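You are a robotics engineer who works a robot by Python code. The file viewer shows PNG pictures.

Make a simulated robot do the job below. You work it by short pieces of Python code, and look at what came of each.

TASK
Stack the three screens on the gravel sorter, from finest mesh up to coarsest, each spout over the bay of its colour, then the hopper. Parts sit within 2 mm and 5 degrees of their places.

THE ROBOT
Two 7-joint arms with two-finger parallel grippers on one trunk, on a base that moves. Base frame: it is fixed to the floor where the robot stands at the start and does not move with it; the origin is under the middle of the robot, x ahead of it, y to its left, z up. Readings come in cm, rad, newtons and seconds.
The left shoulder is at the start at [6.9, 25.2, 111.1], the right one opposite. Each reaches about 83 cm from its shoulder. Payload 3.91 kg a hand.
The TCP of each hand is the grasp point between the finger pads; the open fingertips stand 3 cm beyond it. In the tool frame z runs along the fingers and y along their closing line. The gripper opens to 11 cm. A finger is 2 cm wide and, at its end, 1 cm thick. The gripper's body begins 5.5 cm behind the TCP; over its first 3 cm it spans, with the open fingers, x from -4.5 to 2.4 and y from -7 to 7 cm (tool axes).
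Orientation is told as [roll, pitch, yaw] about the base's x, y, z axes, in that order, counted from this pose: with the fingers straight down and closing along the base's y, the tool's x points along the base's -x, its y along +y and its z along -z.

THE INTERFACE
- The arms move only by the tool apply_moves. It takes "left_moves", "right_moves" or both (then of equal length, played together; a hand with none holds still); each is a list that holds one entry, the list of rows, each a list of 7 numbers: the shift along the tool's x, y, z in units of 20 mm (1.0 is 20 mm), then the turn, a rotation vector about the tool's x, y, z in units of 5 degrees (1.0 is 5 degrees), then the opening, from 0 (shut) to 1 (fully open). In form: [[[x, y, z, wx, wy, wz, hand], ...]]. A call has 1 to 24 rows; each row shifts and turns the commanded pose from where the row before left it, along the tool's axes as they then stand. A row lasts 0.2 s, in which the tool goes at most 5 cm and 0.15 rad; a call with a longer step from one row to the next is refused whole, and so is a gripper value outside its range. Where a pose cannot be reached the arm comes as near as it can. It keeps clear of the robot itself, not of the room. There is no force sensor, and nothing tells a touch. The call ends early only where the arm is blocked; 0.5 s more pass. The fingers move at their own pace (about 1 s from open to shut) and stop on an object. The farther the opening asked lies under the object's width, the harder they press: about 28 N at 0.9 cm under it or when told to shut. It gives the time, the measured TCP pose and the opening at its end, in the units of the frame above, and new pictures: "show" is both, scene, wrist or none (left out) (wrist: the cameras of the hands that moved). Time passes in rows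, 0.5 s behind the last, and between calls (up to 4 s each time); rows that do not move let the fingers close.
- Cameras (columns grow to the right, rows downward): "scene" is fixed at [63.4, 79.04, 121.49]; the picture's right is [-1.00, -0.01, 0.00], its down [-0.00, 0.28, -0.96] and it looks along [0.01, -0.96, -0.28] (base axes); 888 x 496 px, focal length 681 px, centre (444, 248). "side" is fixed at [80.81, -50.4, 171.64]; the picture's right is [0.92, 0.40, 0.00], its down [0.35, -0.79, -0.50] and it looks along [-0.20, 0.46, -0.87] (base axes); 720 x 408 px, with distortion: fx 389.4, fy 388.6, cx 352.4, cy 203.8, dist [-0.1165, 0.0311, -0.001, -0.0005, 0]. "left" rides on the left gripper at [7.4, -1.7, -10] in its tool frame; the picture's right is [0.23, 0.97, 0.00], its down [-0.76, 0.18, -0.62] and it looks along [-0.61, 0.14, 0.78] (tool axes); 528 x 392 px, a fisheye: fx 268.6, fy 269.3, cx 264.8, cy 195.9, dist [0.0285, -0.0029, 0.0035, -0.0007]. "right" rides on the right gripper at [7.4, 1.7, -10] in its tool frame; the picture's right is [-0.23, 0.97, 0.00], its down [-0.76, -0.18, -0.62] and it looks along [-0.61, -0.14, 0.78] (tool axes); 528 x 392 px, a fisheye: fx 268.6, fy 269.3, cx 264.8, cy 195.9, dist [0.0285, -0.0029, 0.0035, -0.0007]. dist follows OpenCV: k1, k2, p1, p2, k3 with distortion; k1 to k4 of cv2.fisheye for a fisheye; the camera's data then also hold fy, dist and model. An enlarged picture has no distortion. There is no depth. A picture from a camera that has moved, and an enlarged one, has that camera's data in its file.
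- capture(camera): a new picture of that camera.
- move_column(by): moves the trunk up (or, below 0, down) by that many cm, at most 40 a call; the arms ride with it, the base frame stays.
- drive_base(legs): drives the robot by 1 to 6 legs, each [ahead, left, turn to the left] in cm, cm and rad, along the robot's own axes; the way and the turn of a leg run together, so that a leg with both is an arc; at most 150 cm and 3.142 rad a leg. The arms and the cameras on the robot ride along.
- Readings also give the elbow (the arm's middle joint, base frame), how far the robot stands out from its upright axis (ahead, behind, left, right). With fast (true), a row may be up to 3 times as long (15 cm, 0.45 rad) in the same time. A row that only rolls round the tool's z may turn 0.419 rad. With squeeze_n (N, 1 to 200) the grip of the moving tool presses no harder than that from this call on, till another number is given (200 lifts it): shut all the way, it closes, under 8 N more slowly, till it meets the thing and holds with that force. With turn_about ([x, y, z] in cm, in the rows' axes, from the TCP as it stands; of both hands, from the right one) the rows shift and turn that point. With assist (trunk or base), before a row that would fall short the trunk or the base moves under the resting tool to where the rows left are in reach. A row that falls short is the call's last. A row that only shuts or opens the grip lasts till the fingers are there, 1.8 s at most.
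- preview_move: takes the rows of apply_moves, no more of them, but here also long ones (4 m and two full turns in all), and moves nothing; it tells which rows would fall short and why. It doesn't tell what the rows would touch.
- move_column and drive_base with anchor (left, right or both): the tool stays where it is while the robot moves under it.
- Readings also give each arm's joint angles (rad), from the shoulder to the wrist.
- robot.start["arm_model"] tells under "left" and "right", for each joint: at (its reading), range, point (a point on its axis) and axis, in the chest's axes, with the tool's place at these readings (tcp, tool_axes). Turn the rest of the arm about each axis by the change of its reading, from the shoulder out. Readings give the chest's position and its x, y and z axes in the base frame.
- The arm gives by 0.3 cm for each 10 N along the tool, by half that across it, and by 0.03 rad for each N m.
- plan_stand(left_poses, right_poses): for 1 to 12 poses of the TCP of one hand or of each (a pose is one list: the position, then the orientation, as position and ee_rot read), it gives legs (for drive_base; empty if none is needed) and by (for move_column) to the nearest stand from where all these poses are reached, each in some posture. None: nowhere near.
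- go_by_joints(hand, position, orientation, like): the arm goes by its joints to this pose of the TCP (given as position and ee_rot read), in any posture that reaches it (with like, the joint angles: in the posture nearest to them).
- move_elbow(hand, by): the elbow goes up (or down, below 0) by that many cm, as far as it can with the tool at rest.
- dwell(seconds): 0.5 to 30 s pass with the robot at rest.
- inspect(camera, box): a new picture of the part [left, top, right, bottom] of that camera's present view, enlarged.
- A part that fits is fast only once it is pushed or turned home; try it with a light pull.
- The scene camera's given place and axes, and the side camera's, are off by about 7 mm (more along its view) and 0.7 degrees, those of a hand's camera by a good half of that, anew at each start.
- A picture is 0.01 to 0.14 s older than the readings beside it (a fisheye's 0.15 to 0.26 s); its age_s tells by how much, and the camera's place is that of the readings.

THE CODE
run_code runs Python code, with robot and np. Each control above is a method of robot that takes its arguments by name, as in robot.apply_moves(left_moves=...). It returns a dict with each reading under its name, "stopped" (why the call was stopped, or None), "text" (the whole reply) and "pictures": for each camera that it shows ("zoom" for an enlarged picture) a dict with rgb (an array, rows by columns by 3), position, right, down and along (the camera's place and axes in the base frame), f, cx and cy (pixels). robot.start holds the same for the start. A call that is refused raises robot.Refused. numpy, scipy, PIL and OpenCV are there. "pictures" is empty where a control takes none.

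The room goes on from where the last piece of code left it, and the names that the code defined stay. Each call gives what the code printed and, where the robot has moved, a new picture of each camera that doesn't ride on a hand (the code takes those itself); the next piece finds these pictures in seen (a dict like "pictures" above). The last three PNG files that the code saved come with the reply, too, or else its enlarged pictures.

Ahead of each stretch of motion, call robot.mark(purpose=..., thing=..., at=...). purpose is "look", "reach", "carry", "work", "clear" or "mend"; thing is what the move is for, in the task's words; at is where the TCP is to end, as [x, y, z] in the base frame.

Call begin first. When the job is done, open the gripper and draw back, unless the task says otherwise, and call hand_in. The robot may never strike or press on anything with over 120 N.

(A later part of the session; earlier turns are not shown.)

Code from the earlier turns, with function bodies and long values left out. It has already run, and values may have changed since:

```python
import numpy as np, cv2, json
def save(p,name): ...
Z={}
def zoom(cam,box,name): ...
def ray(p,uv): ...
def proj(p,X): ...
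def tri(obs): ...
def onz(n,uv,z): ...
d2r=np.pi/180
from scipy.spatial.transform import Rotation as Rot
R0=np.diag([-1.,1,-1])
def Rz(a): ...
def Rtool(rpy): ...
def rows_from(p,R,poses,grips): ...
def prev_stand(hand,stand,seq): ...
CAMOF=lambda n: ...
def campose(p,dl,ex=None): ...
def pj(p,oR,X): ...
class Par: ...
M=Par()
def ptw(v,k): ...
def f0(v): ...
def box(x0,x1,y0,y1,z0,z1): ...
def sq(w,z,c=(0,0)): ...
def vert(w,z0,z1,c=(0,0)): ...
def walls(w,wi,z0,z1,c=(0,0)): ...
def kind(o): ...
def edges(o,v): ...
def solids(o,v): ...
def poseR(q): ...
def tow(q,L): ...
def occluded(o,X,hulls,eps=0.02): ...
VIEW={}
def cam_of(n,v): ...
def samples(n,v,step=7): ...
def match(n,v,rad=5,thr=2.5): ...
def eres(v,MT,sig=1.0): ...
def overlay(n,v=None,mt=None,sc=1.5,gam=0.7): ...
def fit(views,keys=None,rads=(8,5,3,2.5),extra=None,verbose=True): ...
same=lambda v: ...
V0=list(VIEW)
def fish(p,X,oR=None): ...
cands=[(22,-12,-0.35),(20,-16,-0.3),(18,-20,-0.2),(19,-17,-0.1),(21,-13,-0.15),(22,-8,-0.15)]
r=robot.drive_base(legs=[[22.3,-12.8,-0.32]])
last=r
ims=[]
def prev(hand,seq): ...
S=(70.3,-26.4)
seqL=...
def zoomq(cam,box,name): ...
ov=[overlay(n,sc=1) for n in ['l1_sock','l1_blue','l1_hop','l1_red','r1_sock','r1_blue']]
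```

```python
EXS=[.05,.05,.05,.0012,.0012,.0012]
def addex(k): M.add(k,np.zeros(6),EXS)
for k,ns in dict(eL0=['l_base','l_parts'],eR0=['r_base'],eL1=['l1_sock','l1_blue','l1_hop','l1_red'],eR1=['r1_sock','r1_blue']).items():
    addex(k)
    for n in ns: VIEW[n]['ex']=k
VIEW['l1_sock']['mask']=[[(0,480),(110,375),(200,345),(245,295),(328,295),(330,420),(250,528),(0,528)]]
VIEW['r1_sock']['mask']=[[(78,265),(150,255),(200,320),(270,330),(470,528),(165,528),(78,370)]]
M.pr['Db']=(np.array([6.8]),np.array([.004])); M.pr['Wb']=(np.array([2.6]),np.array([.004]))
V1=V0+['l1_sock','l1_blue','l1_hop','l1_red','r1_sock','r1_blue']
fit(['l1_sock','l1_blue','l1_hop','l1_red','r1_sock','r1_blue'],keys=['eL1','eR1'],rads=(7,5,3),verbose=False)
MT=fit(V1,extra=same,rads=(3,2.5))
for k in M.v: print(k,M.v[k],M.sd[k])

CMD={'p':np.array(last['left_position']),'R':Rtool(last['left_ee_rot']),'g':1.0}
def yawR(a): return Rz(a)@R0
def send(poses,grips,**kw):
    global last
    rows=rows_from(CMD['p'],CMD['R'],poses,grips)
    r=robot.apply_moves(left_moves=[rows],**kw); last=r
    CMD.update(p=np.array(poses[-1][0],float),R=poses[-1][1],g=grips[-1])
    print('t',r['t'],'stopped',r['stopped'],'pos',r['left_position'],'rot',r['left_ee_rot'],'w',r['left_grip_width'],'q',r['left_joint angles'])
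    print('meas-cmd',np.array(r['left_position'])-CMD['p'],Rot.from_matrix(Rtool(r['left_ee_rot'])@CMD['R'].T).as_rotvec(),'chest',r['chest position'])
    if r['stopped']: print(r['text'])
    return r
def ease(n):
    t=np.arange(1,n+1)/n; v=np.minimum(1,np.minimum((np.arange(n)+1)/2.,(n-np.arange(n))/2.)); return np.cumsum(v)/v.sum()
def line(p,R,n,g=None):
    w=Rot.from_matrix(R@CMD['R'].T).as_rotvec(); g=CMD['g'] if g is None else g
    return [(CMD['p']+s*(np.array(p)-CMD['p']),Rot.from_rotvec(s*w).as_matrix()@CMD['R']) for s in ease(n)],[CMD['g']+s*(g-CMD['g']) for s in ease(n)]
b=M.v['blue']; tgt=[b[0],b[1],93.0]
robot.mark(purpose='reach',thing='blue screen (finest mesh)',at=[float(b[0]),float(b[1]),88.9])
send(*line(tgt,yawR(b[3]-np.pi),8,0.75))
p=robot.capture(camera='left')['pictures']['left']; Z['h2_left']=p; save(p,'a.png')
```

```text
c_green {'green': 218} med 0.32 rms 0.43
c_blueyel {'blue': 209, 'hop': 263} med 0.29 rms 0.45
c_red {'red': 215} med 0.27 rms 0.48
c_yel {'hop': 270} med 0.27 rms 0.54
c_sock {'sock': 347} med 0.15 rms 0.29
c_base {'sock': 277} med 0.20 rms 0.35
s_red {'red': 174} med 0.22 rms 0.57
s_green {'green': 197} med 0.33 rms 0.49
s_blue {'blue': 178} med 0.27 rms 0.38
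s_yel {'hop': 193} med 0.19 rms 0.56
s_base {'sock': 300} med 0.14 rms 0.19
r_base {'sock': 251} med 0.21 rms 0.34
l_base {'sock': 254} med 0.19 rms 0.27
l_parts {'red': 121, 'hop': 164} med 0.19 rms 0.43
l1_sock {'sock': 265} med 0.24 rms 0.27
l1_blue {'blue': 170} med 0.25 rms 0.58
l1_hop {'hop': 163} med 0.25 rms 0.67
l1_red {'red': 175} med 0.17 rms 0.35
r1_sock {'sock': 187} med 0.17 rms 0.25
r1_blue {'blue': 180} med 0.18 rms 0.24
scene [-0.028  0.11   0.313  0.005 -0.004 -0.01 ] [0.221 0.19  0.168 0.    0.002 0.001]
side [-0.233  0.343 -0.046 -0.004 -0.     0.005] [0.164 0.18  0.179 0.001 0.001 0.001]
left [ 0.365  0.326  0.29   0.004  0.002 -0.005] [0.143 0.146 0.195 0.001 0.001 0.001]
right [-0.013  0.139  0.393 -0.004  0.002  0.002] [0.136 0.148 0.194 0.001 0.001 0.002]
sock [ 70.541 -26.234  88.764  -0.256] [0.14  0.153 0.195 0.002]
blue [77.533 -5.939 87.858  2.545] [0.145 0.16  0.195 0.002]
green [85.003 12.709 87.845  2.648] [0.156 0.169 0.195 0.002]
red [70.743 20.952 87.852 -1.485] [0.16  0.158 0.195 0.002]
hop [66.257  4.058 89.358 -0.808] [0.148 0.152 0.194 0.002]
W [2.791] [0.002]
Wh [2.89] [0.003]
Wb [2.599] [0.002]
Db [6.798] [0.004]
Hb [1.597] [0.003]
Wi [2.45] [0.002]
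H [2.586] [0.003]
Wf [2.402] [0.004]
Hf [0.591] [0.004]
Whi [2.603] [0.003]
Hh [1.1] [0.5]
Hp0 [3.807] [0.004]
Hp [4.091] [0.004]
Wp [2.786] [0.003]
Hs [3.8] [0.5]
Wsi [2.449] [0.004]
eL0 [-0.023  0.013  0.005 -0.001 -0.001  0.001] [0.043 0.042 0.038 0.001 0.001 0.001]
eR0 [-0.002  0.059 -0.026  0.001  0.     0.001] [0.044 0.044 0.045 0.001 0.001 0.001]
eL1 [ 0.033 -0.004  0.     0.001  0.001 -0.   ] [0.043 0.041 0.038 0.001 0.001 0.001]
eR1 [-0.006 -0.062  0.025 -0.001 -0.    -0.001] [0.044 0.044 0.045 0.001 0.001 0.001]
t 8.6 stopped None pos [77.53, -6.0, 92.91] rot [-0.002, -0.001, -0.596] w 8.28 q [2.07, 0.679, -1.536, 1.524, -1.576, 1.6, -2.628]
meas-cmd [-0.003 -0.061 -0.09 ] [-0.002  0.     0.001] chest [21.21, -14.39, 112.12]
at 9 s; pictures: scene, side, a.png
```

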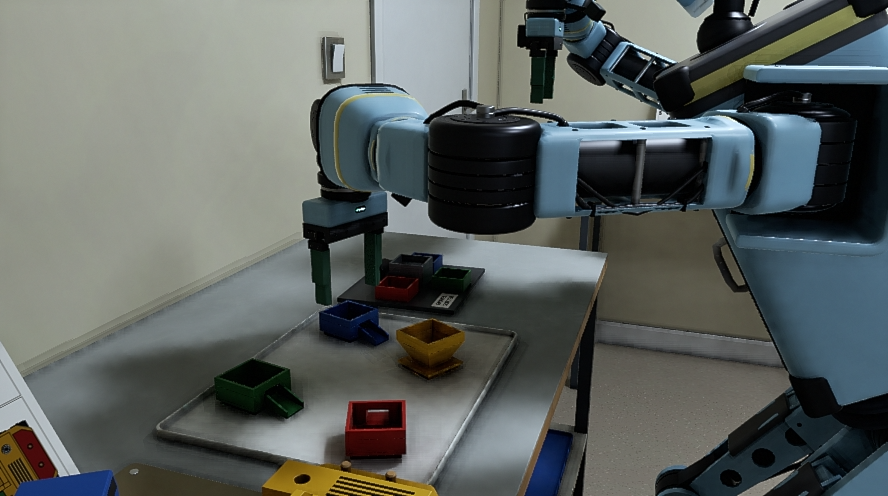

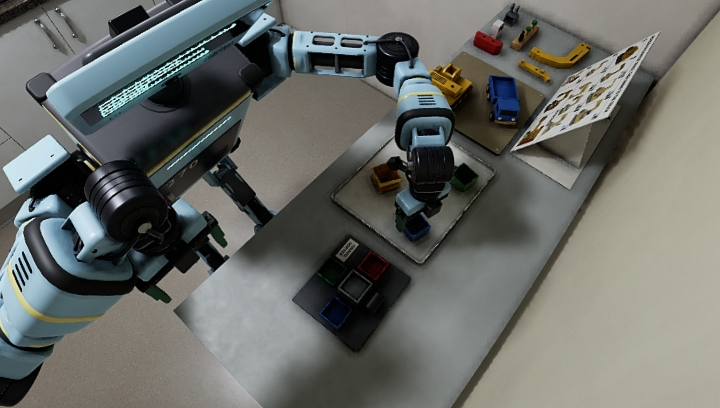

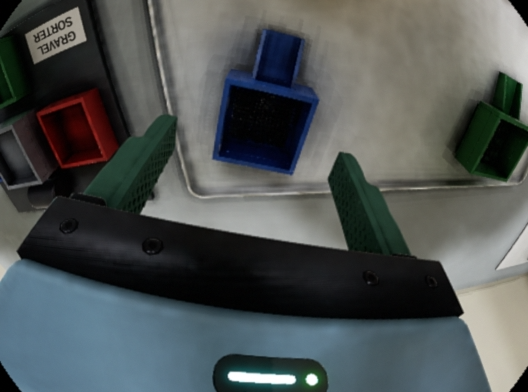

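```python
zoomq('left',[195,45,335,185],'l2_blue');zoomq('left',[0,70,125,195],'l2_sock');zoomq('left',[440,80,528,195],'l2_green')
addex('eL2')
for n,o in [('l2_blue','blue'),('l2_sock','sock'),('l2_green','green')]: VIEW[n]=dict(objs=[o],ex='eL2')
zoomq('scene',[285,255,415,350],'c2_blue'); VIEW['c2_blue']=dict(objs=['blue'])
save(np.hstack([overlay(n,sc=1) for n in ['l2_blue','l2_sock','l2_green']]),'a.png')
im=overlay('c2_blue',sc=1.5)
p=Z['c2_blue']; oR=cam_of('c2_blue',M.v); Rt=Rtool(last['left_ee_rot']); pt=np.array(last['left_position']); w=last['left_grip_width']/2
for s in(-1,1):
    q=pj(p,oR,pt+np.array([[-1,s*w,3],[1,s*w,3],[1,s*(w+1),3],[-1,s*(w+1),3]])@Rt.T)*1.5
    cv2.polylines(im,[q.astype(np.int32)],True,(255,255,0),1)
save(im,'b.png')
```

```text
at 9 s; pictures: a.png, b.png
```

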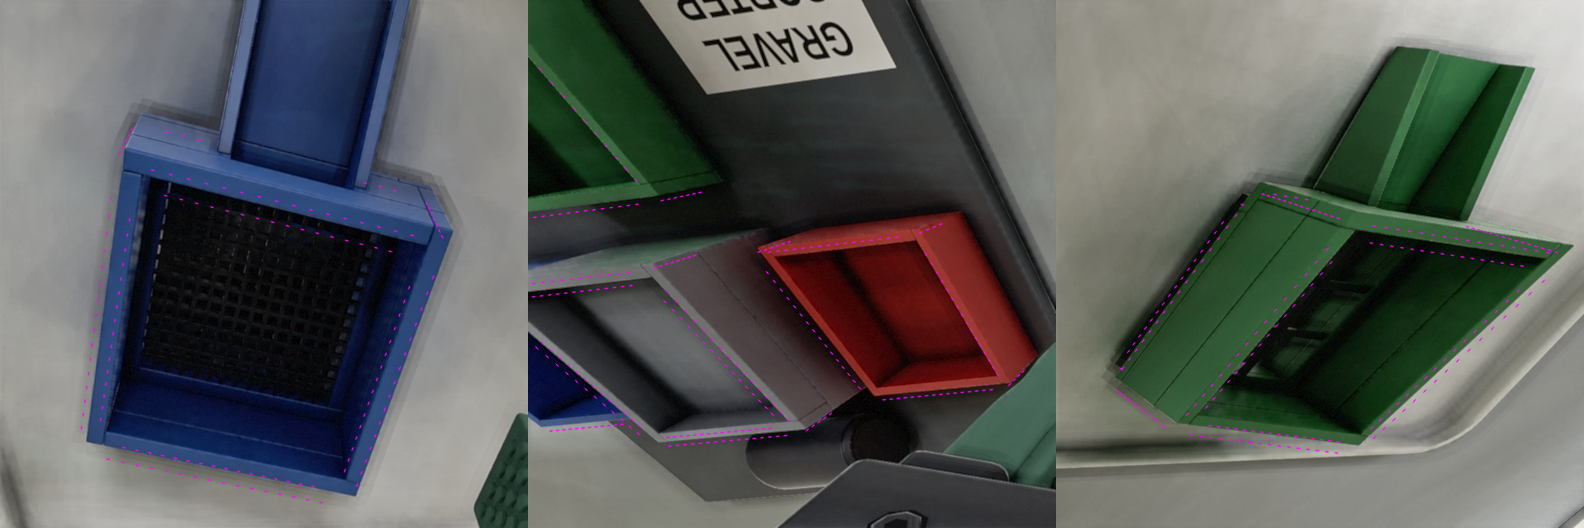

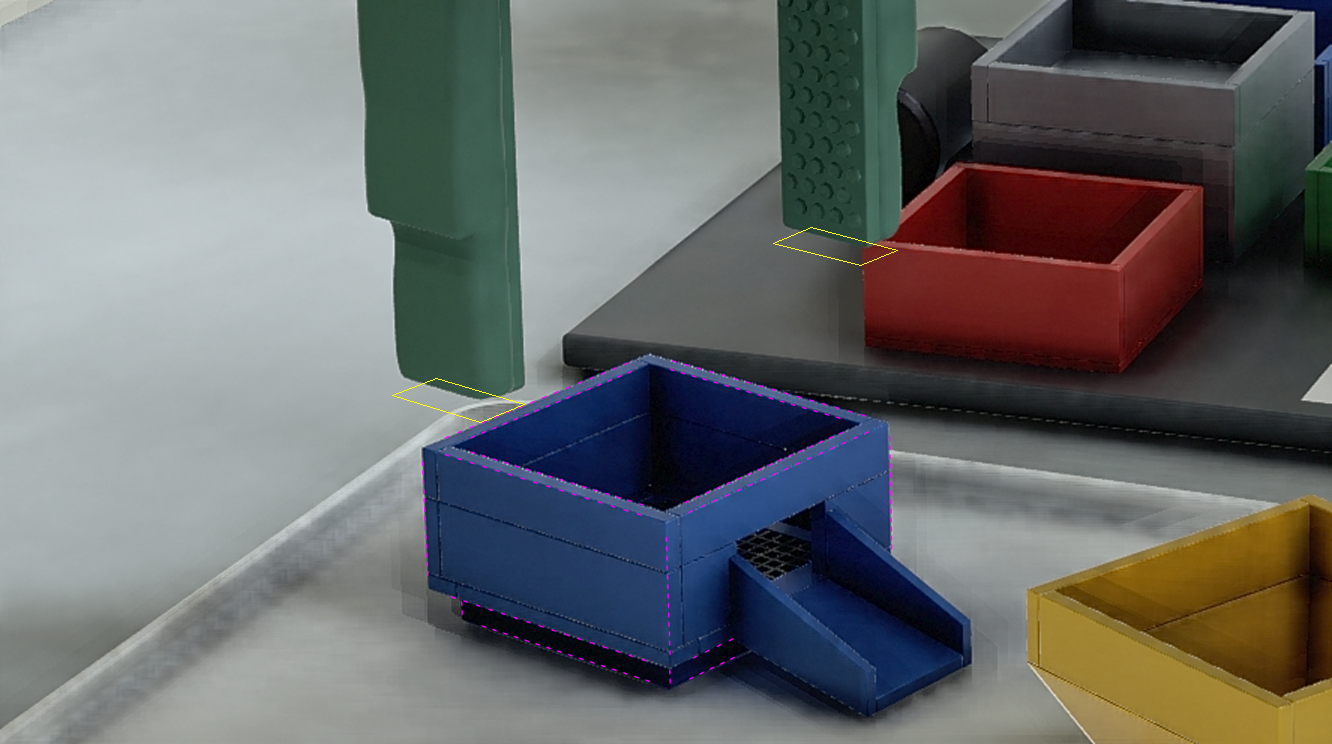

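```python
def f_pts(n,o,pts):
    def f(v):
        return np.concatenate([(pj(Z[n],cam_of(n,v),tow(v[o],L))[0]-uv)/3 for L,uv in pts])
    return f
fa=f_pts('l2_blue','blue',[([2.8,2.8,0],(123,149)),([2.8,-2.8,0],(453,230)),([-2.8,-2.8,0],(356,495)),([-2.8,2.8,0],(87,442))])
print(fa(M.v)*3)
M.solve(fa,['eL2'])
VIEW['l2_sock']['mask']=[[(250,528),(375,450),(420,440),(528,345),(528,528)]]
N2=['l2_blue','l2_sock','l2_green']
fit(N2,keys=['eL2'],rads=(7,5,3))
V2=V1+N2+['c2_blue']
MT=fit(V2,extra=same,rads=(3,2.5),verbose=False)
for n in N2: r=eres(M.v,{n:MT[n]}); print(n,np.median(abs(r)))
for k in M.v:
    if len(M.v[k])>1: print(k,M.v[k],M.sd[k])
save(np.hstack([overlay(n,sc=1) for n in N2]),'a.png')
def ftips(n,sc=1.5):
    im=overlay(n,sc=sc);p=Z[n]; oR=cam_of(n,M.v); Rt=Rtool(last['left_ee_rot']); pt=np.array(last['left_position']); w=last['left_grip_width']/2
    for s in(-1,1):
        q=pj(p,oR,pt+np.array([[-1,s*w,3],[1,s*w,3],[1,s*(w+1),3],[-1,s*(w+1),3]])@Rt.T)*sc
        cv2.polylines(im,[q.astype(np.int32)],True,(255,255,0),1)
    return im
save(ftips('c2_blue'),'b.png')
print(Z['l2_blue']['position'],Z['h2_left']['position'],np.array(last['left_position'])+Rtool(last['left_ee_rot'])@[7.4,-1.7,-10])
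```

```text
[-7.447 11.129 -6.838 13.352 -6.984 13.762 -9.288 11.619]
l2_blue {'blue': 145} med 0.43 rms 0.92
l2_sock {'sock': 243} med 0.23 rms 0.51
l2_green {'green': 198} med 0.41 rms 0.76
l2_blue 0.4013048774902036
l2_sock 0.2116409129838799
l2_green 0.39047860982716676
scene [-0.112  0.219  0.16   0.005 -0.004 -0.01 ] [0.206 0.185 0.139 0.    0.002 0.001]
side [ 0.005  0.335  0.047 -0.004 -0.001  0.005] [0.124 0.154 0.172 0.001 0.001 0.001]
left [ 0.458  0.449  0.422  0.003  0.003 -0.005] [0.106 0.137 0.178 0.001 0.001 0.001]
right [ 0.175  0.189  0.521 -0.004  0.002  0.001] [0.104 0.138 0.175 0.001 0.001 0.002]
sock [ 70.727 -26.072  88.685  -0.255] [0.101 0.114 0.191 0.002]
blue [77.7   -5.767 87.78   2.546] [0.111 0.121 0.191 0.002]
green [85.154 12.896 87.77   2.648] [0.127 0.13  0.191 0.002]
red [70.883 21.126 87.777 -1.484] [0.134 0.119 0.191 0.002]
hop [66.412  4.222 89.281 -0.807] [0.117 0.113 0.191 0.002]
eL0 [-0.041  0.011 -0.028 -0.001  0.     0.001] [0.042 0.042 0.035 0.001 0.001 0.001]
eR0 [ 0.006  0.049 -0.027  0.001  0.     0.001] [0.044 0.044 0.045 0.001 0.001 0.001]
eL1 [ 0.017  0.05  -0.045  0.     0.002 -0.   ] [0.037 0.032 0.031 0.001 0.001 0.001]
eR1 [-0.005 -0.044  0.026 -0.001 -0.    -0.001] [0.044 0.043 0.045 0.001 0.001 0.001]
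eL2 [ 0.02  -0.062  0.081  0.    -0.002 -0.   ] [0.041 0.041 0.032 0.001 0.001 0.001]
[ 70.47  -3.29 102.98] [ 70.47  -3.29 102.98] [ 70.455  -3.231 102.906]
at 9 s; pictures: a.png, b.png
```

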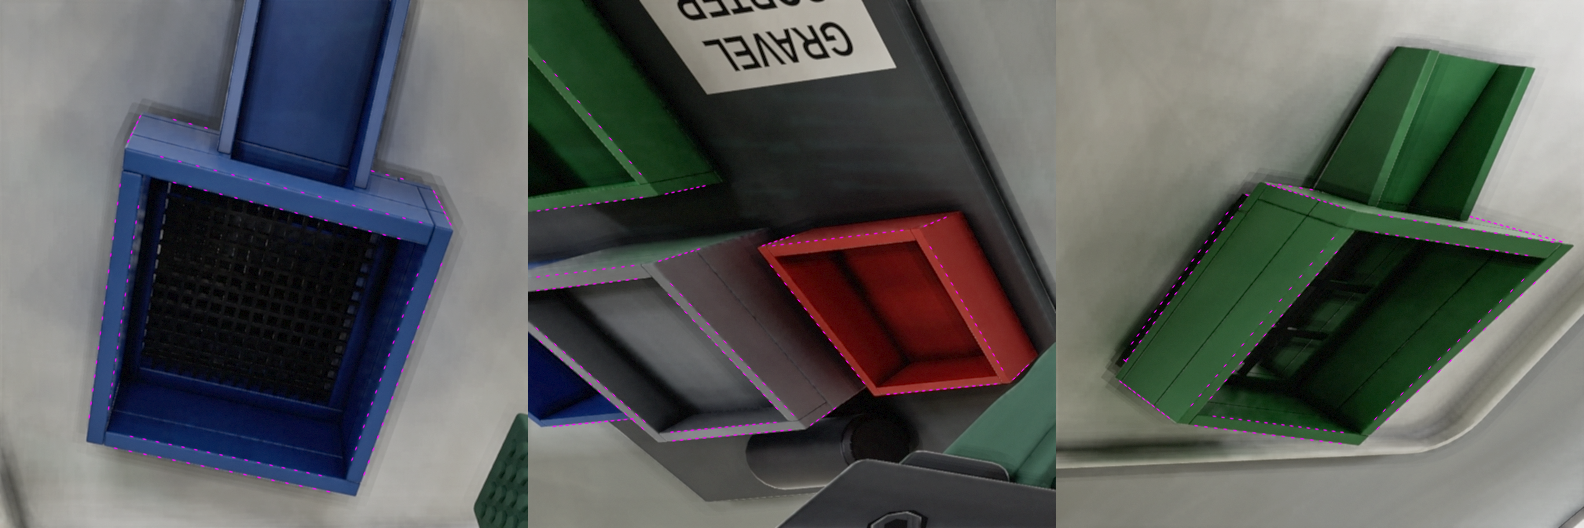

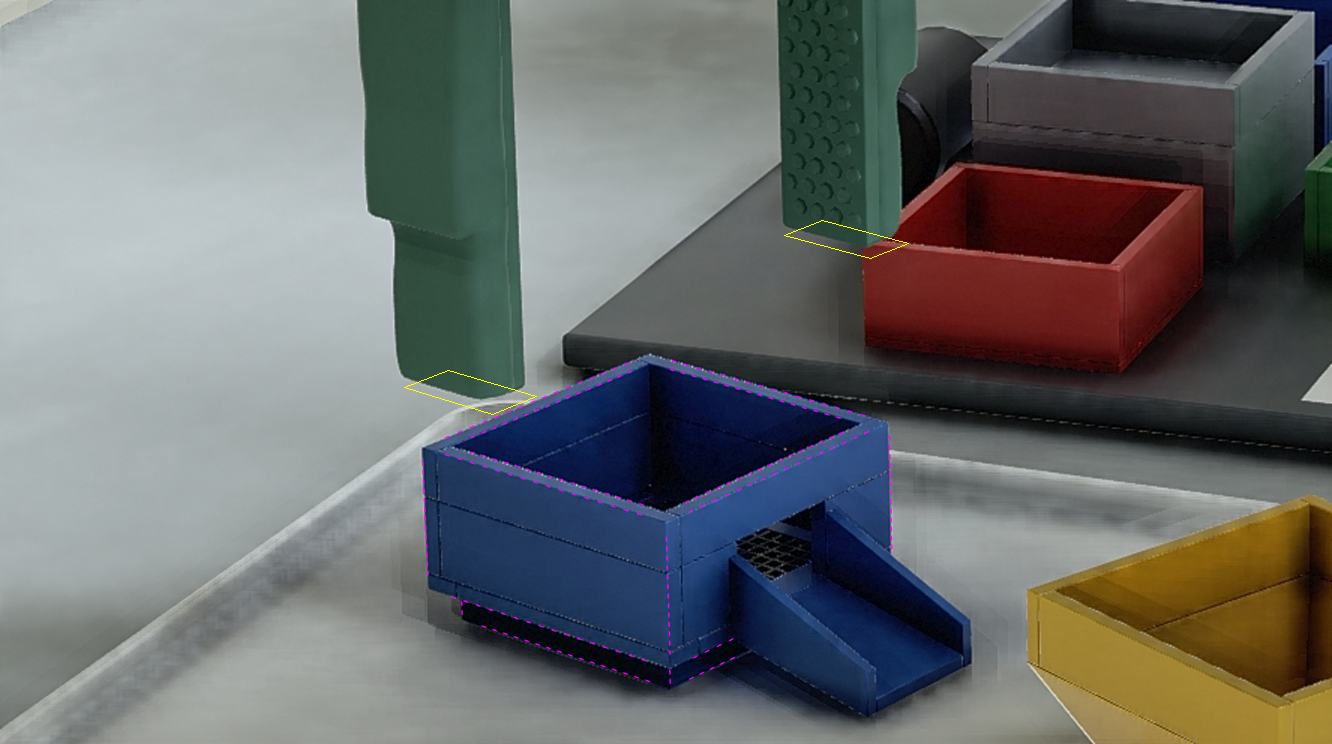

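```python
b=M.v['blue']; tgt=[77.6,-5.82,88.65]
robot.mark(purpose='reach',thing='blue screen (finest mesh)',at=tgt)
ps,gs=line(tgt,yawR(b[3]-np.pi),4,0.62)
ps+=[ps[-1]]*2; gs+=[0.6,0.4]
send(ps,gs,squeeze_n=20)
p=robot.capture(camera='left')['pictures']['left']; Z['h3_left']=p; save(p,'a.png')
zoomq('scene',[285,270,415,365],'c3_blue'); VIEW['c3_blue']=dict(objs=['blue']); save(ftips('c3_blue'),'b.png')
```

```text
t 11.8 stopped None pos [77.63, -5.97, 88.61] rot [0.0, 0.002, -0.595] w 5.52 q [2.026, 0.679, -1.592, 1.52, -1.607, 1.515, -2.628]
meas-cmd [ 0.03 -0.15 -0.04] [0.001 0.002 0.001] chest [21.37, -14.52, 111.86]
at 12 s; pictures: scene, side, a.png, b.png
```

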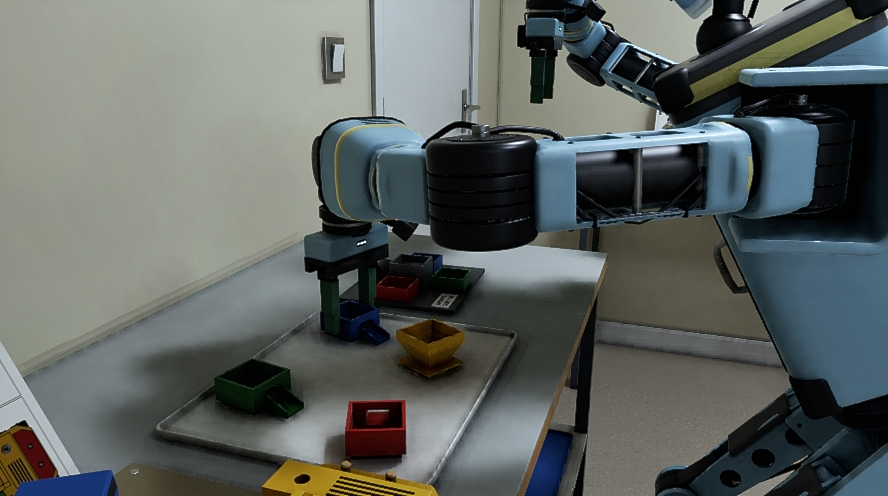

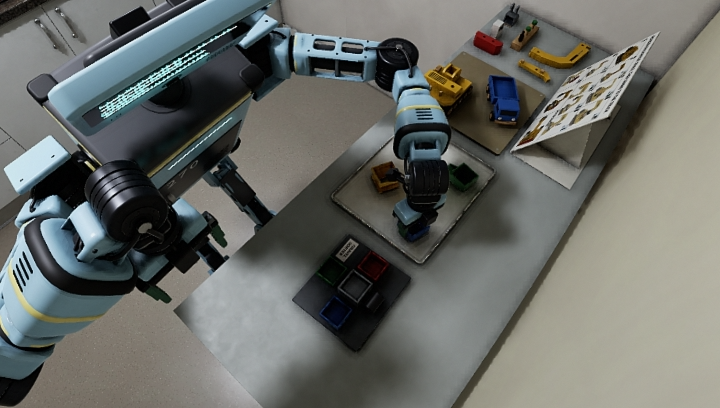

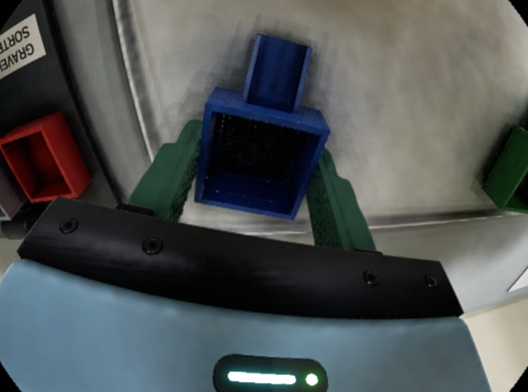

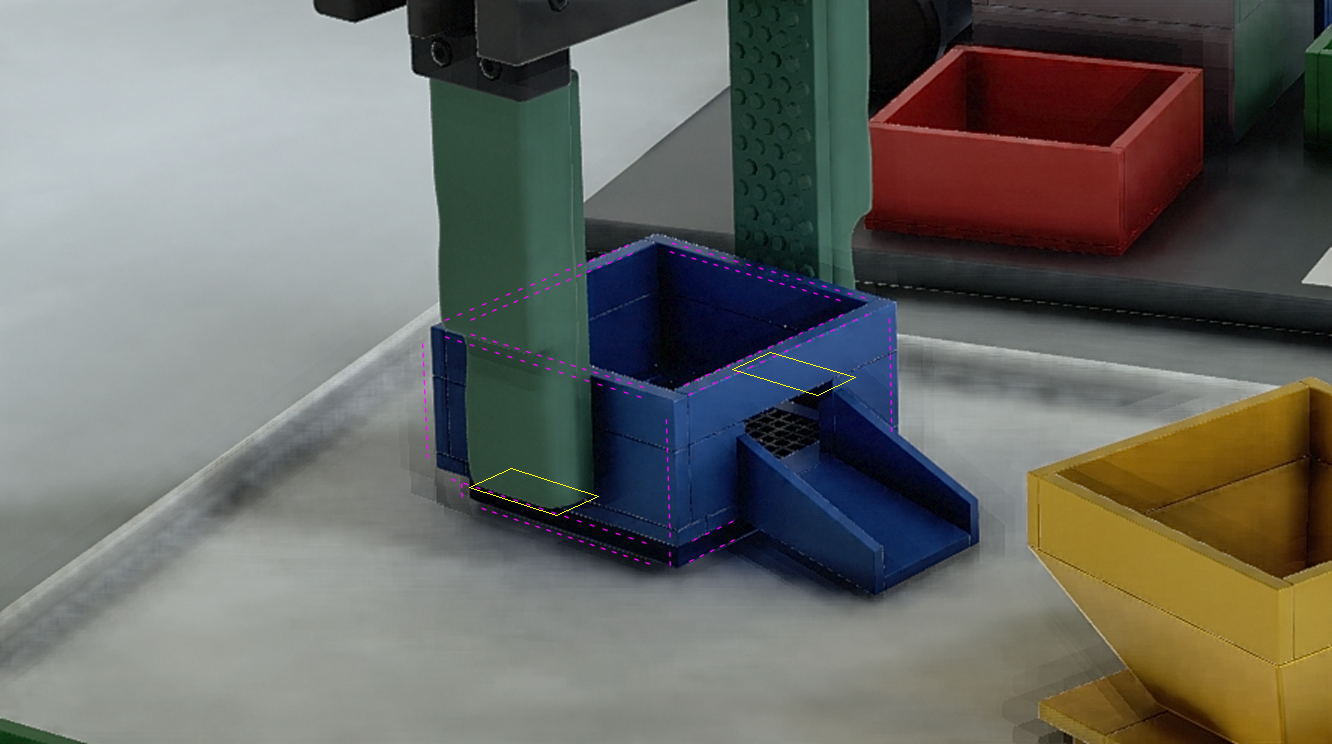

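```python
r=robot.capture(camera='left'); print(r['text'], r.keys())
Rm=np.array([[0.2274,0.9738,0],[-0.7613,0.1776,-0.6236],[-0.6073,0.142,0.7817]]).T; u,_,vt=np.linalg.svd(Rm); Rm=u@vt; pm=np.array([7.4,-1.73,-10.04])
def toolpose(n,v):
    ex=VIEW[n].get('ex'); o,R=campose(Z[n],np.zeros(6),v[ex] if ex else None); Rt=R@Rm.T; return o-Rt@pm,Rt
def fingers(n,w,v=None):
    pt,Rt=toolpose(n,v or M.v); out=[]
    for s in(-1,1):
        y=sorted([s*(w/2-.02),s*(w/2+1.25)]); out.append(pt+box(-1.2,1.2,*y,-6,3)@Rt.T)
        y=sorted([s*(w/2-.02),s*(w/2+1.9)]); out.append(pt+box(-1.3,1.3,*y,-6,.4)@Rt.T)
    out.append(pt+box(-4.6,2.5,-7.2,7.2,-14,-5.3)@Rt.T)
    return out
zoomq('left',[180,70,345,235],'l3_blue');zoomq('left',[0,100,105,215],'l3_sock')
addex('eL3'); M.add('blue3',np.r_[M.v['blue']+[-.1,-.15,0,0],0,0]); M.pr['blue3']=(M.v['blue3'].copy(),np.array([1,1,1,.1,.02,.02]))
VIEW['l3_blue']=dict(objs=['blue3'],ex='eL3'); VIEW['l3_sock']=dict(objs=['sock'],ex='eL3')
F=fingers('l3_blue',5.6); VIEW['l3_blue']['extra']=F; VIEW['l3_sock']['extra']=F; VIEW['c3_blue']=dict(objs=['blue3'],extra=F)
zoomq('side',[385,202,445,252],'s3_blue'); VIEW['s3_blue']=dict(objs=['blue3'],extra=F)
save(np.hstack([overlay(n,sc=1.4) for n in ['l3_blue','l3_sock']]),'a.png'); save(np.vstack([overlay('c3_blue',sc=1),cv2.resize(overlay('s3_blue',sc=1),(888,507))]),'b.png')
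print(toolpose('l3_blue',M.v)[0])
```

```text
taken dict_keys(['stopped', 'text', 'taken', 'pictures'])
[77.652 -5.941 88.653]
at 12 s; pictures: a.png, b.png
```

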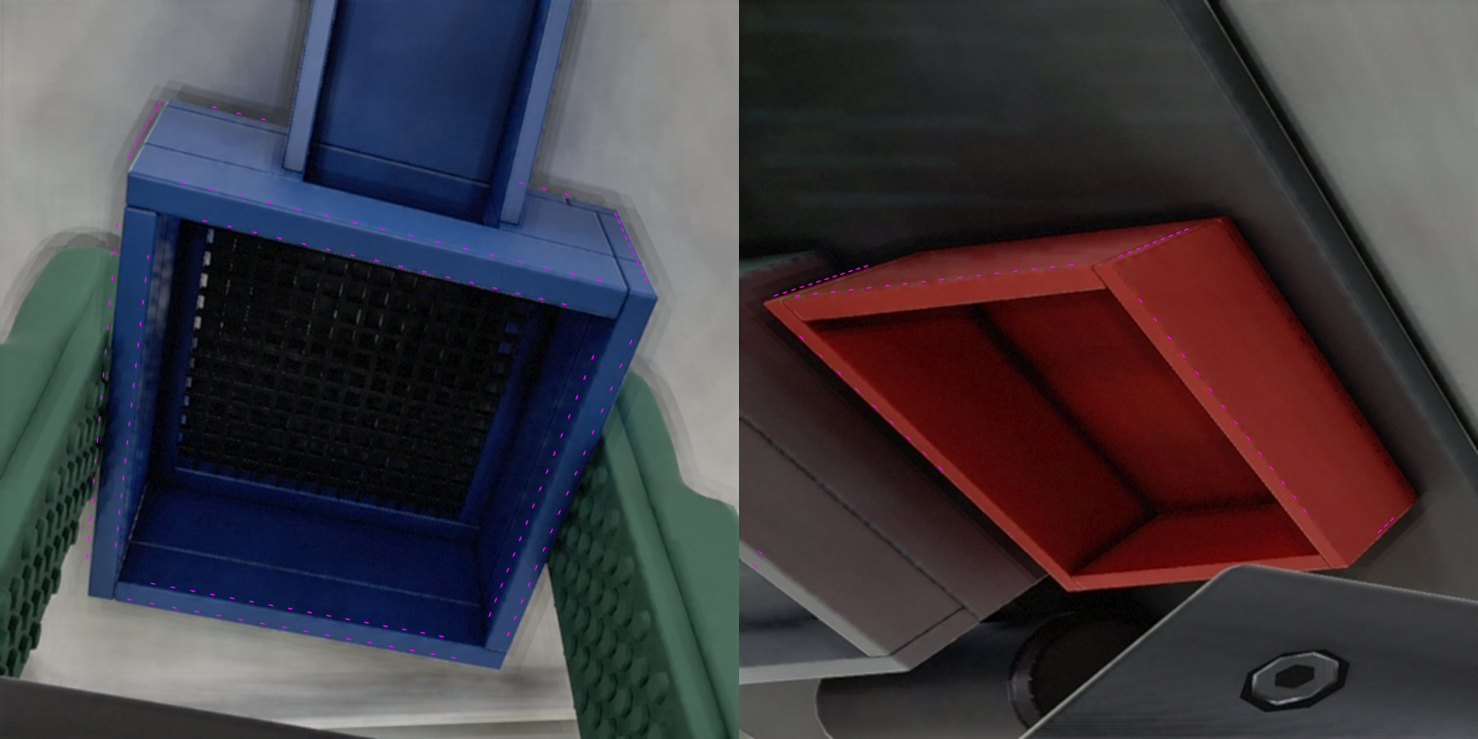

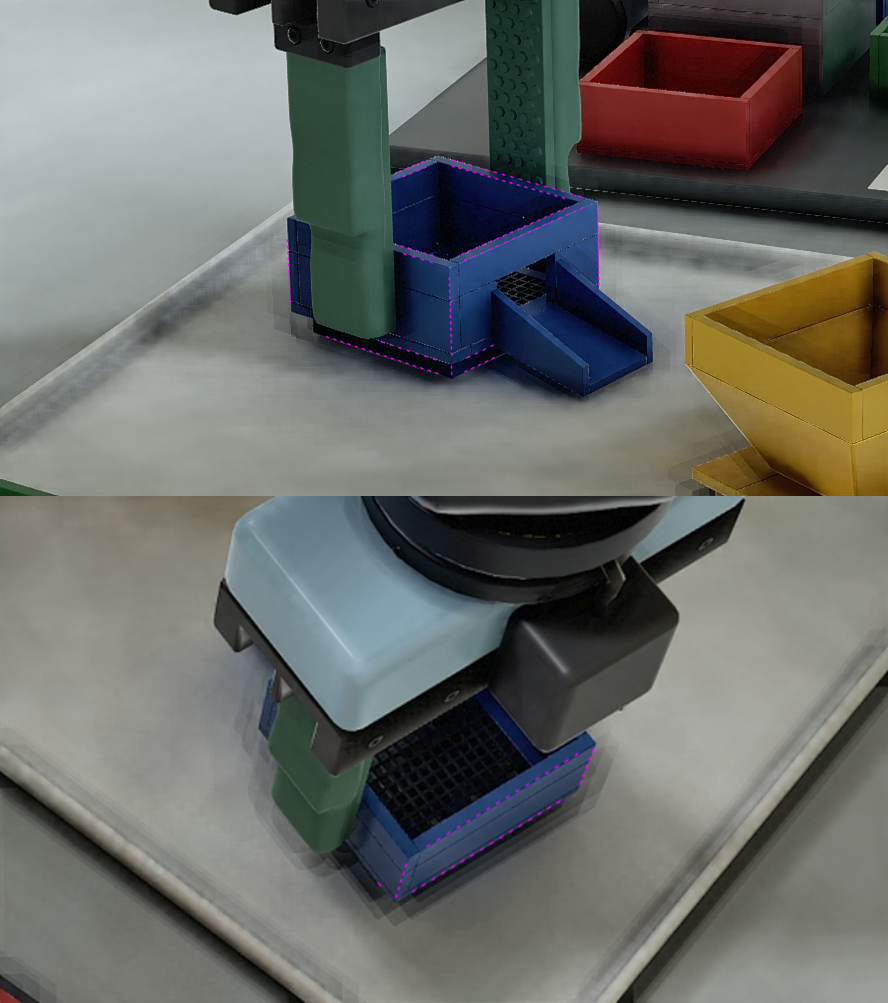

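```python
N3=['l3_blue','l3_sock','c3_blue','s3_blue']
fit(N3,keys=['eL3','blue3'],rads=(9,6,4,3))
HELD=[('l3_blue','blue3')]
def inhand(n,o,v):
    pt,Rt=toolpose(n,v); Rr=Rt.T@poseR(v[o]); return Rt.T@(v[o][:3]-pt),Rr
def cons(v):
    r=[same(v)]
    for n,o in HELD:
        d,Rr=inhand(n,o,v); r.append([d[1]/.02,Rr[1,0]/.003,Rr[1,2]/.003])
    return np.concatenate(r)
V3=V2+N3
MT=fit(V3,extra=cons,rads=(3,2.5),verbose=False)
for n in N3: r=eres(M.v,{n:MT[n]}); print(n,np.median(abs(r)))
for k in M.v:
    if len(M.v[k])>1: print(k,M.v[k],M.sd[k])
print(inhand('l3_blue','blue3',M.v),toolpose('l3_blue',M.v)[0],CMD['p'],toolpose('l2_blue',M.v)[0])
save(np.hstack([overlay(n,sc=1.4) for n in ['l3_blue','l3_sock']]),'a.png')
```

```text
l3_blue {'blue3': 144} med 0.57 rms 0.87
l3_sock {'sock': 68} med 0.24 rms 0.48
c3_blue {'blue3': 143} med 0.30 rms 0.45
s3_blue {'blue3': 43} med 0.20 rms 0.33
l3_blue 0.5250925217247345
l3_sock 0.24051254973706088
c3_blue 0.273231827256895
s3_blue 0.20892756463533932
scene [-0.154  0.207  0.219  0.005 -0.004 -0.01 ] [0.186 0.179 0.087 0.    0.001 0.   ]
side [-0.001  0.393  0.041 -0.004 -0.     0.004] [0.095 0.133 0.167 0.001 0.001 0.001]
left [ 0.388  0.462  0.467  0.003  0.003 -0.005] [0.03  0.132 0.17  0.001 0.001 0.001]
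right [ 0.155  0.227  0.561 -0.004  0.002  0.001] [0.062 0.135 0.169 0.001 0.001 0.001]
sock [ 70.767 -26.119  88.683  -0.255] [0.087 0.056 0.187 0.001]
blue [77.74  -5.817 87.778  2.546] [0.098 0.059 0.187 0.002]
green [85.193 12.846 87.769  2.648] [0.114 0.067 0.187 0.002]
red [70.923 21.072 87.775 -1.484] [0.12  0.055 0.187 0.002]
hop [66.453  4.169 89.278 -0.807] [0.105 0.051 0.187 0.002]
eL0 [-0.053  0.015 -0.012 -0.002  0.     0.001] [0.037 0.04  0.033 0.001 0.001 0.001]
eR0 [ 0.005  0.045 -0.027  0.001  0.     0.001] [0.043 0.044 0.045 0.001 0.001 0.001]
eL1 [ 0.019  0.068 -0.029  0.     0.002 -0.   ] [0.033 0.029 0.028 0.001 0.001 0.001]
eR1 [-0.002 -0.042  0.027 -0.001 -0.    -0.001] [0.044 0.043 0.045 0.001 0.001 0.001]
eL2 [ 0.045 -0.033  0.102  0.    -0.002 -0.   ] [0.029 0.032 0.027 0.001 0.001 0.001]
eL3 [-0.017 -0.048 -0.054  0.    -0.     0.   ] [0.029 0.032 0.028 0.001 0.001 0.001]
blue3 [77.649 -5.994 87.771  2.546 -0.     0.004] [0.098 0.06  0.187 0.002 0.001 0.001]
(array([-0.015,  0.002,  0.829]), array([[ 1.   ,  0.   , -0.003],
       [ 0.   , -1.   ,  0.001],
       [-0.003, -0.001, -1.   ]])) [77.636 -5.987 88.6  ] [77.6  -5.82 88.65] [77.62  -6.062 93.054]
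at 12 s; pictures: a.png
```

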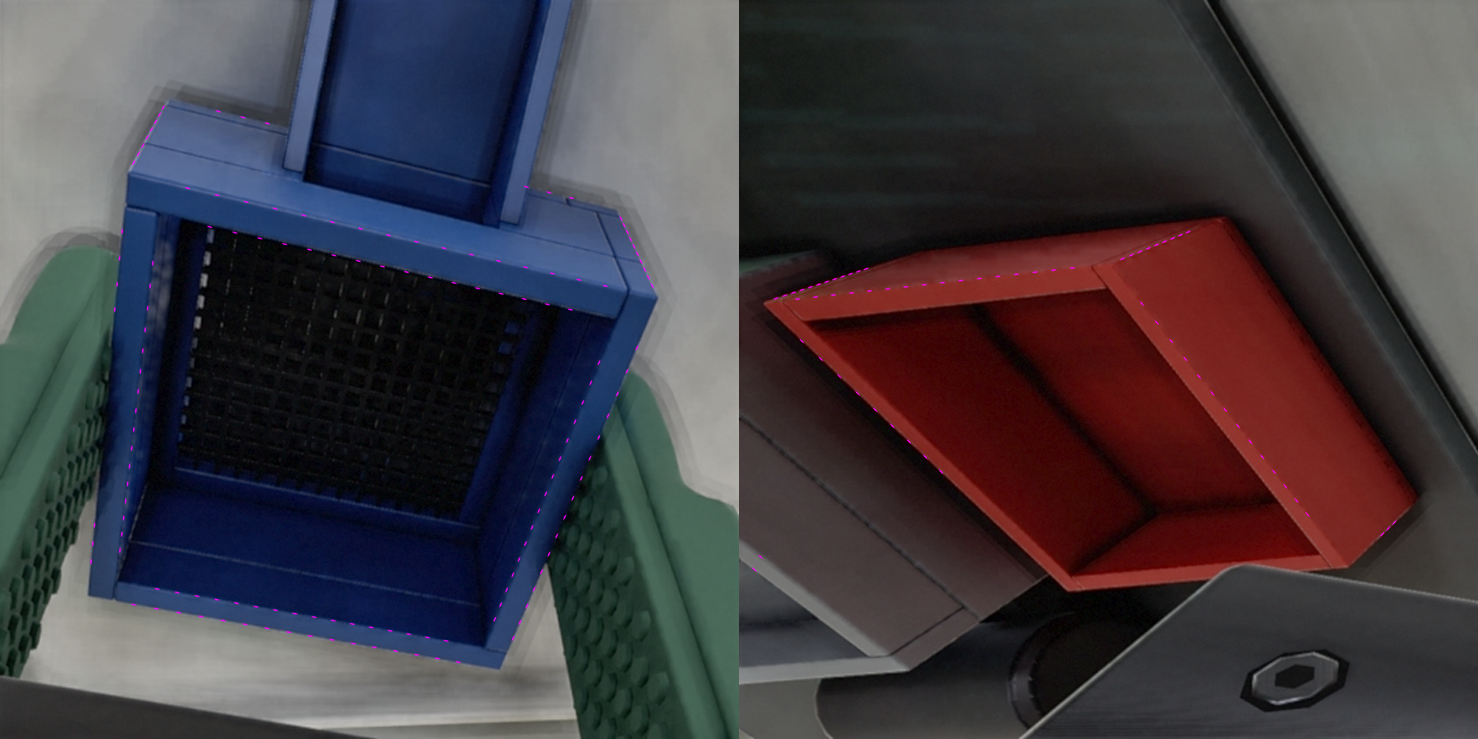

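```python
CMD['yaw']=float(np.arctan2(-CMD['R'][1,0],-CMD['R'][0,0]))
def arc(p1,yaw1,ztop,g1=None,zfree0=2.0,zfree1=1.5,vmax=3.8,wmax=0.145,via=None,gfrom=0.0):
    # straight up, rounded corner, across (turning), rounded corner, straight down
    p0=CMD['p'];y0=CMD['yaw'];p1=np.array(p1,float); g0=CMD['g']; g1=g0 if g1 is None else g1
    D=np.linalg.norm(p1[:2]-p0[:2]); a=min(.22,6/D)
    K=[np.r_[p0,y0]]
    za=min(ztop,p0[2]+zfree0); zb=min(ztop,p1[2]+zfree1)
    A=np.r_[p0[:2],ztop,y0];B=np.r_[p1[:2],ztop,yaw1]
    def bez(P0,P1,P2): return [(1-t)**2*P0+2*t*(1-t)*P1+t*t*P2 for t in np.linspace(0,1,30)]
    K+=bez(np.r_[p0[:2],za,y0],A,A+a*(B-A))
    K+=[A+s*(B-A) for s in np.linspace(a,1-a,60)]
    K+=bez(B-a*(B-A),B,np.r_[p1[:2],zb,yaw1]); K.append(np.r_[p1,yaw1]); K=np.array(K)
    d=np.diff(K,axis=0); c=np.maximum.reduce([np.linalg.norm(d[:,:3],axis=1)/vmax,abs(d[:,3])/wmax,abs(d[:,2])/2.2]); c=np.r_[0,np.cumsum(c+1e-9)]
    n=int(np.ceil(c[-1]))+1; s=ease(n)*c[-1]; Q=np.stack([np.interp(s,c,K[:,j]) for j in range(4)],1)
    gs=[g0+(g1-g0)*np.clip((x-gfrom)/(1-gfrom),0,1) for x in ease(n)]
    return [(q[:3],yawR(q[3])) for q in Q],gs,Q
s=M.v['sock']; yaw1=s[3]+np.pi/2; tgt=[s[0]-.03,s[1]+.1,93.3]
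ps,gs,Q=arc(tgt,yaw1,95.5); print(len(ps)); print(Q)
print(robot.preview_move(left_moves=[rows_from(CMD['p'],CMD['R'],ps,gs)])['text'])
robot.mark(purpose='carry',thing='blue screen (finest mesh)',at=[float(s[0]),float(s[1]),92.1])
send(ps,gs); CMD['yaw']=yaw1
p=robot.capture(camera='left')['pictures']['left']; Z['h4_left']=p; p2=robot.capture(camera='right')['pictures']['right']; save(np.hstack([p['rgb'],p2['rgb']]),'a.png')
zoomq('scene',[340,205,490,305],'c4'); save(Z['c4'],'b.png')
```

```text
17
[[ 77.6    -5.82   89.733  -0.596]
 [ 77.571  -5.905  91.9    -0.588]
 [ 77.286  -6.743  94.062  -0.509]
 [ 76.774  -8.252  95.17   -0.366]
 [ 76.261  -9.761  95.482  -0.223]
 [ 75.748 -11.27   95.5    -0.08 ]
 [ 75.236 -12.778  95.5     0.063]
 [ 74.723 -14.287  95.5     0.206]
 [ 74.211 -15.796  95.5     0.348]
 [ 73.698 -17.305  95.5     0.491]
 [ 73.185 -18.813  95.5     0.634]
 [ 72.673 -20.322  95.5     0.777]
 [ 72.16  -21.831  95.499   0.92 ]
 [ 71.648 -23.34   95.465   1.062]
 [ 71.135 -24.848  95.334   1.205]
 [ 70.737 -26.019  94.383   1.316]
 [ 70.737 -26.019  93.3     1.316]]
every row is in reach
t 15.6 stopped None pos [70.67, -26.02, 93.35] rot [0.002, -0.001, 1.318] w 5.52 q [2.103, 0.182, -1.566, 1.318, -1.546, 1.587, -0.426]
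meas-cmd [-0.067 -0.001  0.05 ] [0.001 0.002 0.002] chest [21.32, -14.51, 111.91]
at 16 s; pictures: scene, side, a.png, b.png
```

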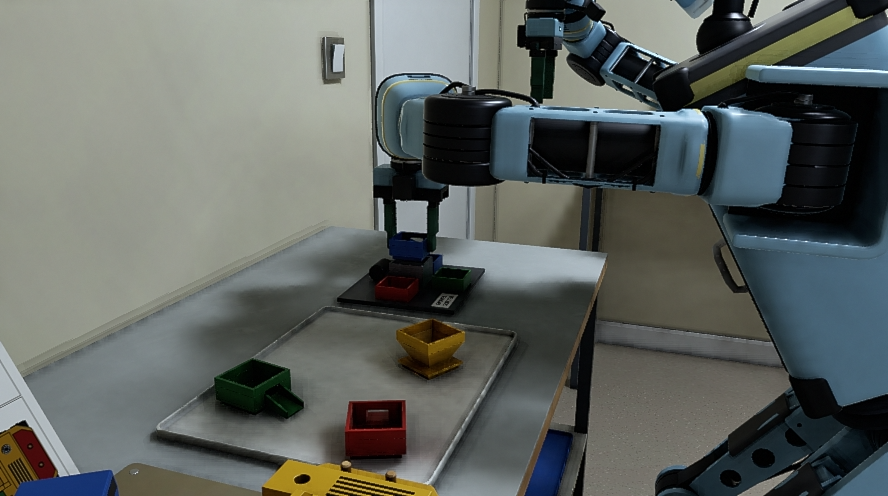

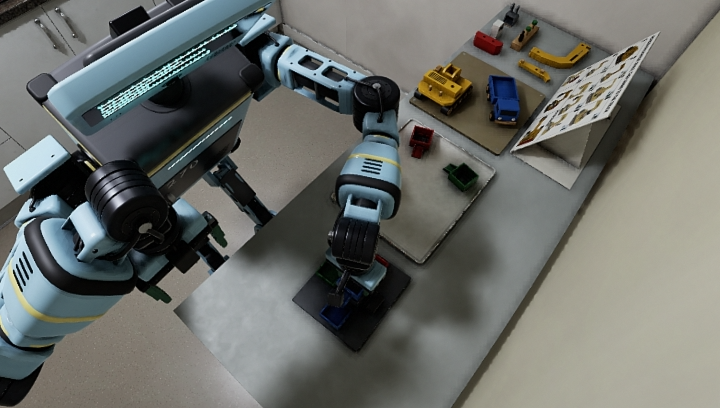

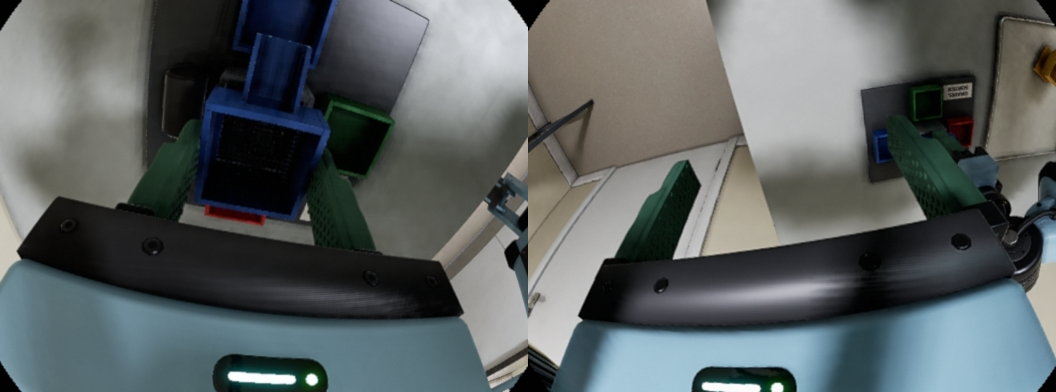

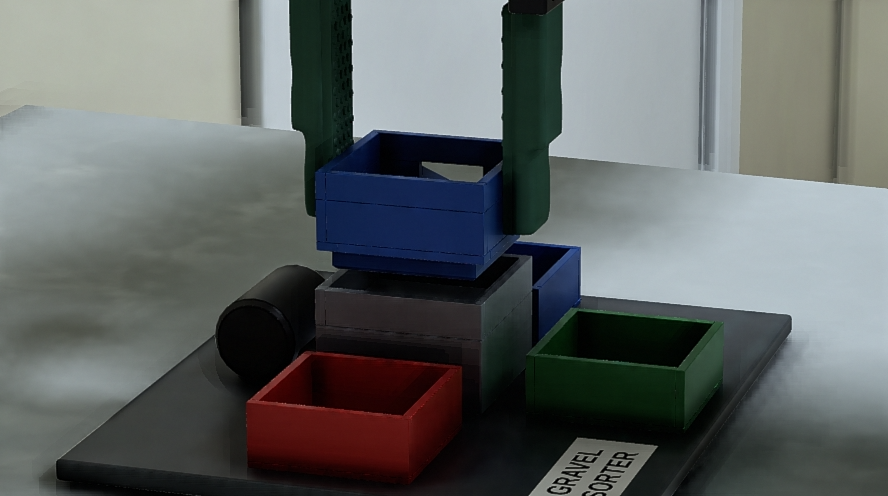

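```python
addex('eL4')
zoomq('left',[180,70,345,235],'l4_blue');zoomq('left',[200,0,410,190],'l4_sock');zoomq('right',[360,75,460,175],'r4');zoomq('side',[310,260,395,335],'s4')
VIEW['l4_blue']=dict(objs=['blue4','sock'],ex='eL4')
pt,Rt=toolpose('l4_blue',M.v); d,Rr=inhand('l3_blue','blue3',M.v)
q=np.r_[pt+Rt@d,CMD['yaw']-np.pi,0,0]; M.add('blue4',q,[1,1,1,.1,.02,.02])
F=fingers('l4_blue',5.6); VIEW['l4_blue']['extra']=F
VIEW['l4_sock']=dict(objs=['blue4','sock'],ex='eL4',extra=F); VIEW['c4']=dict(objs=['blue4','sock'],extra=F)
N4=['l4_blue','l4_sock','c4']
save(np.hstack([overlay(n,sc=1.4,gam=.55) for n in N4[:2]]),'a.png'); save(overlay('c4',sc=1.6),'b.png')
save(np.hstack([Z['r4']['rgb'][:411],Z['s4']['rgb']]),'c.png')
```

```text
at 16 s; pictures: a.png, b.png, c.png
```

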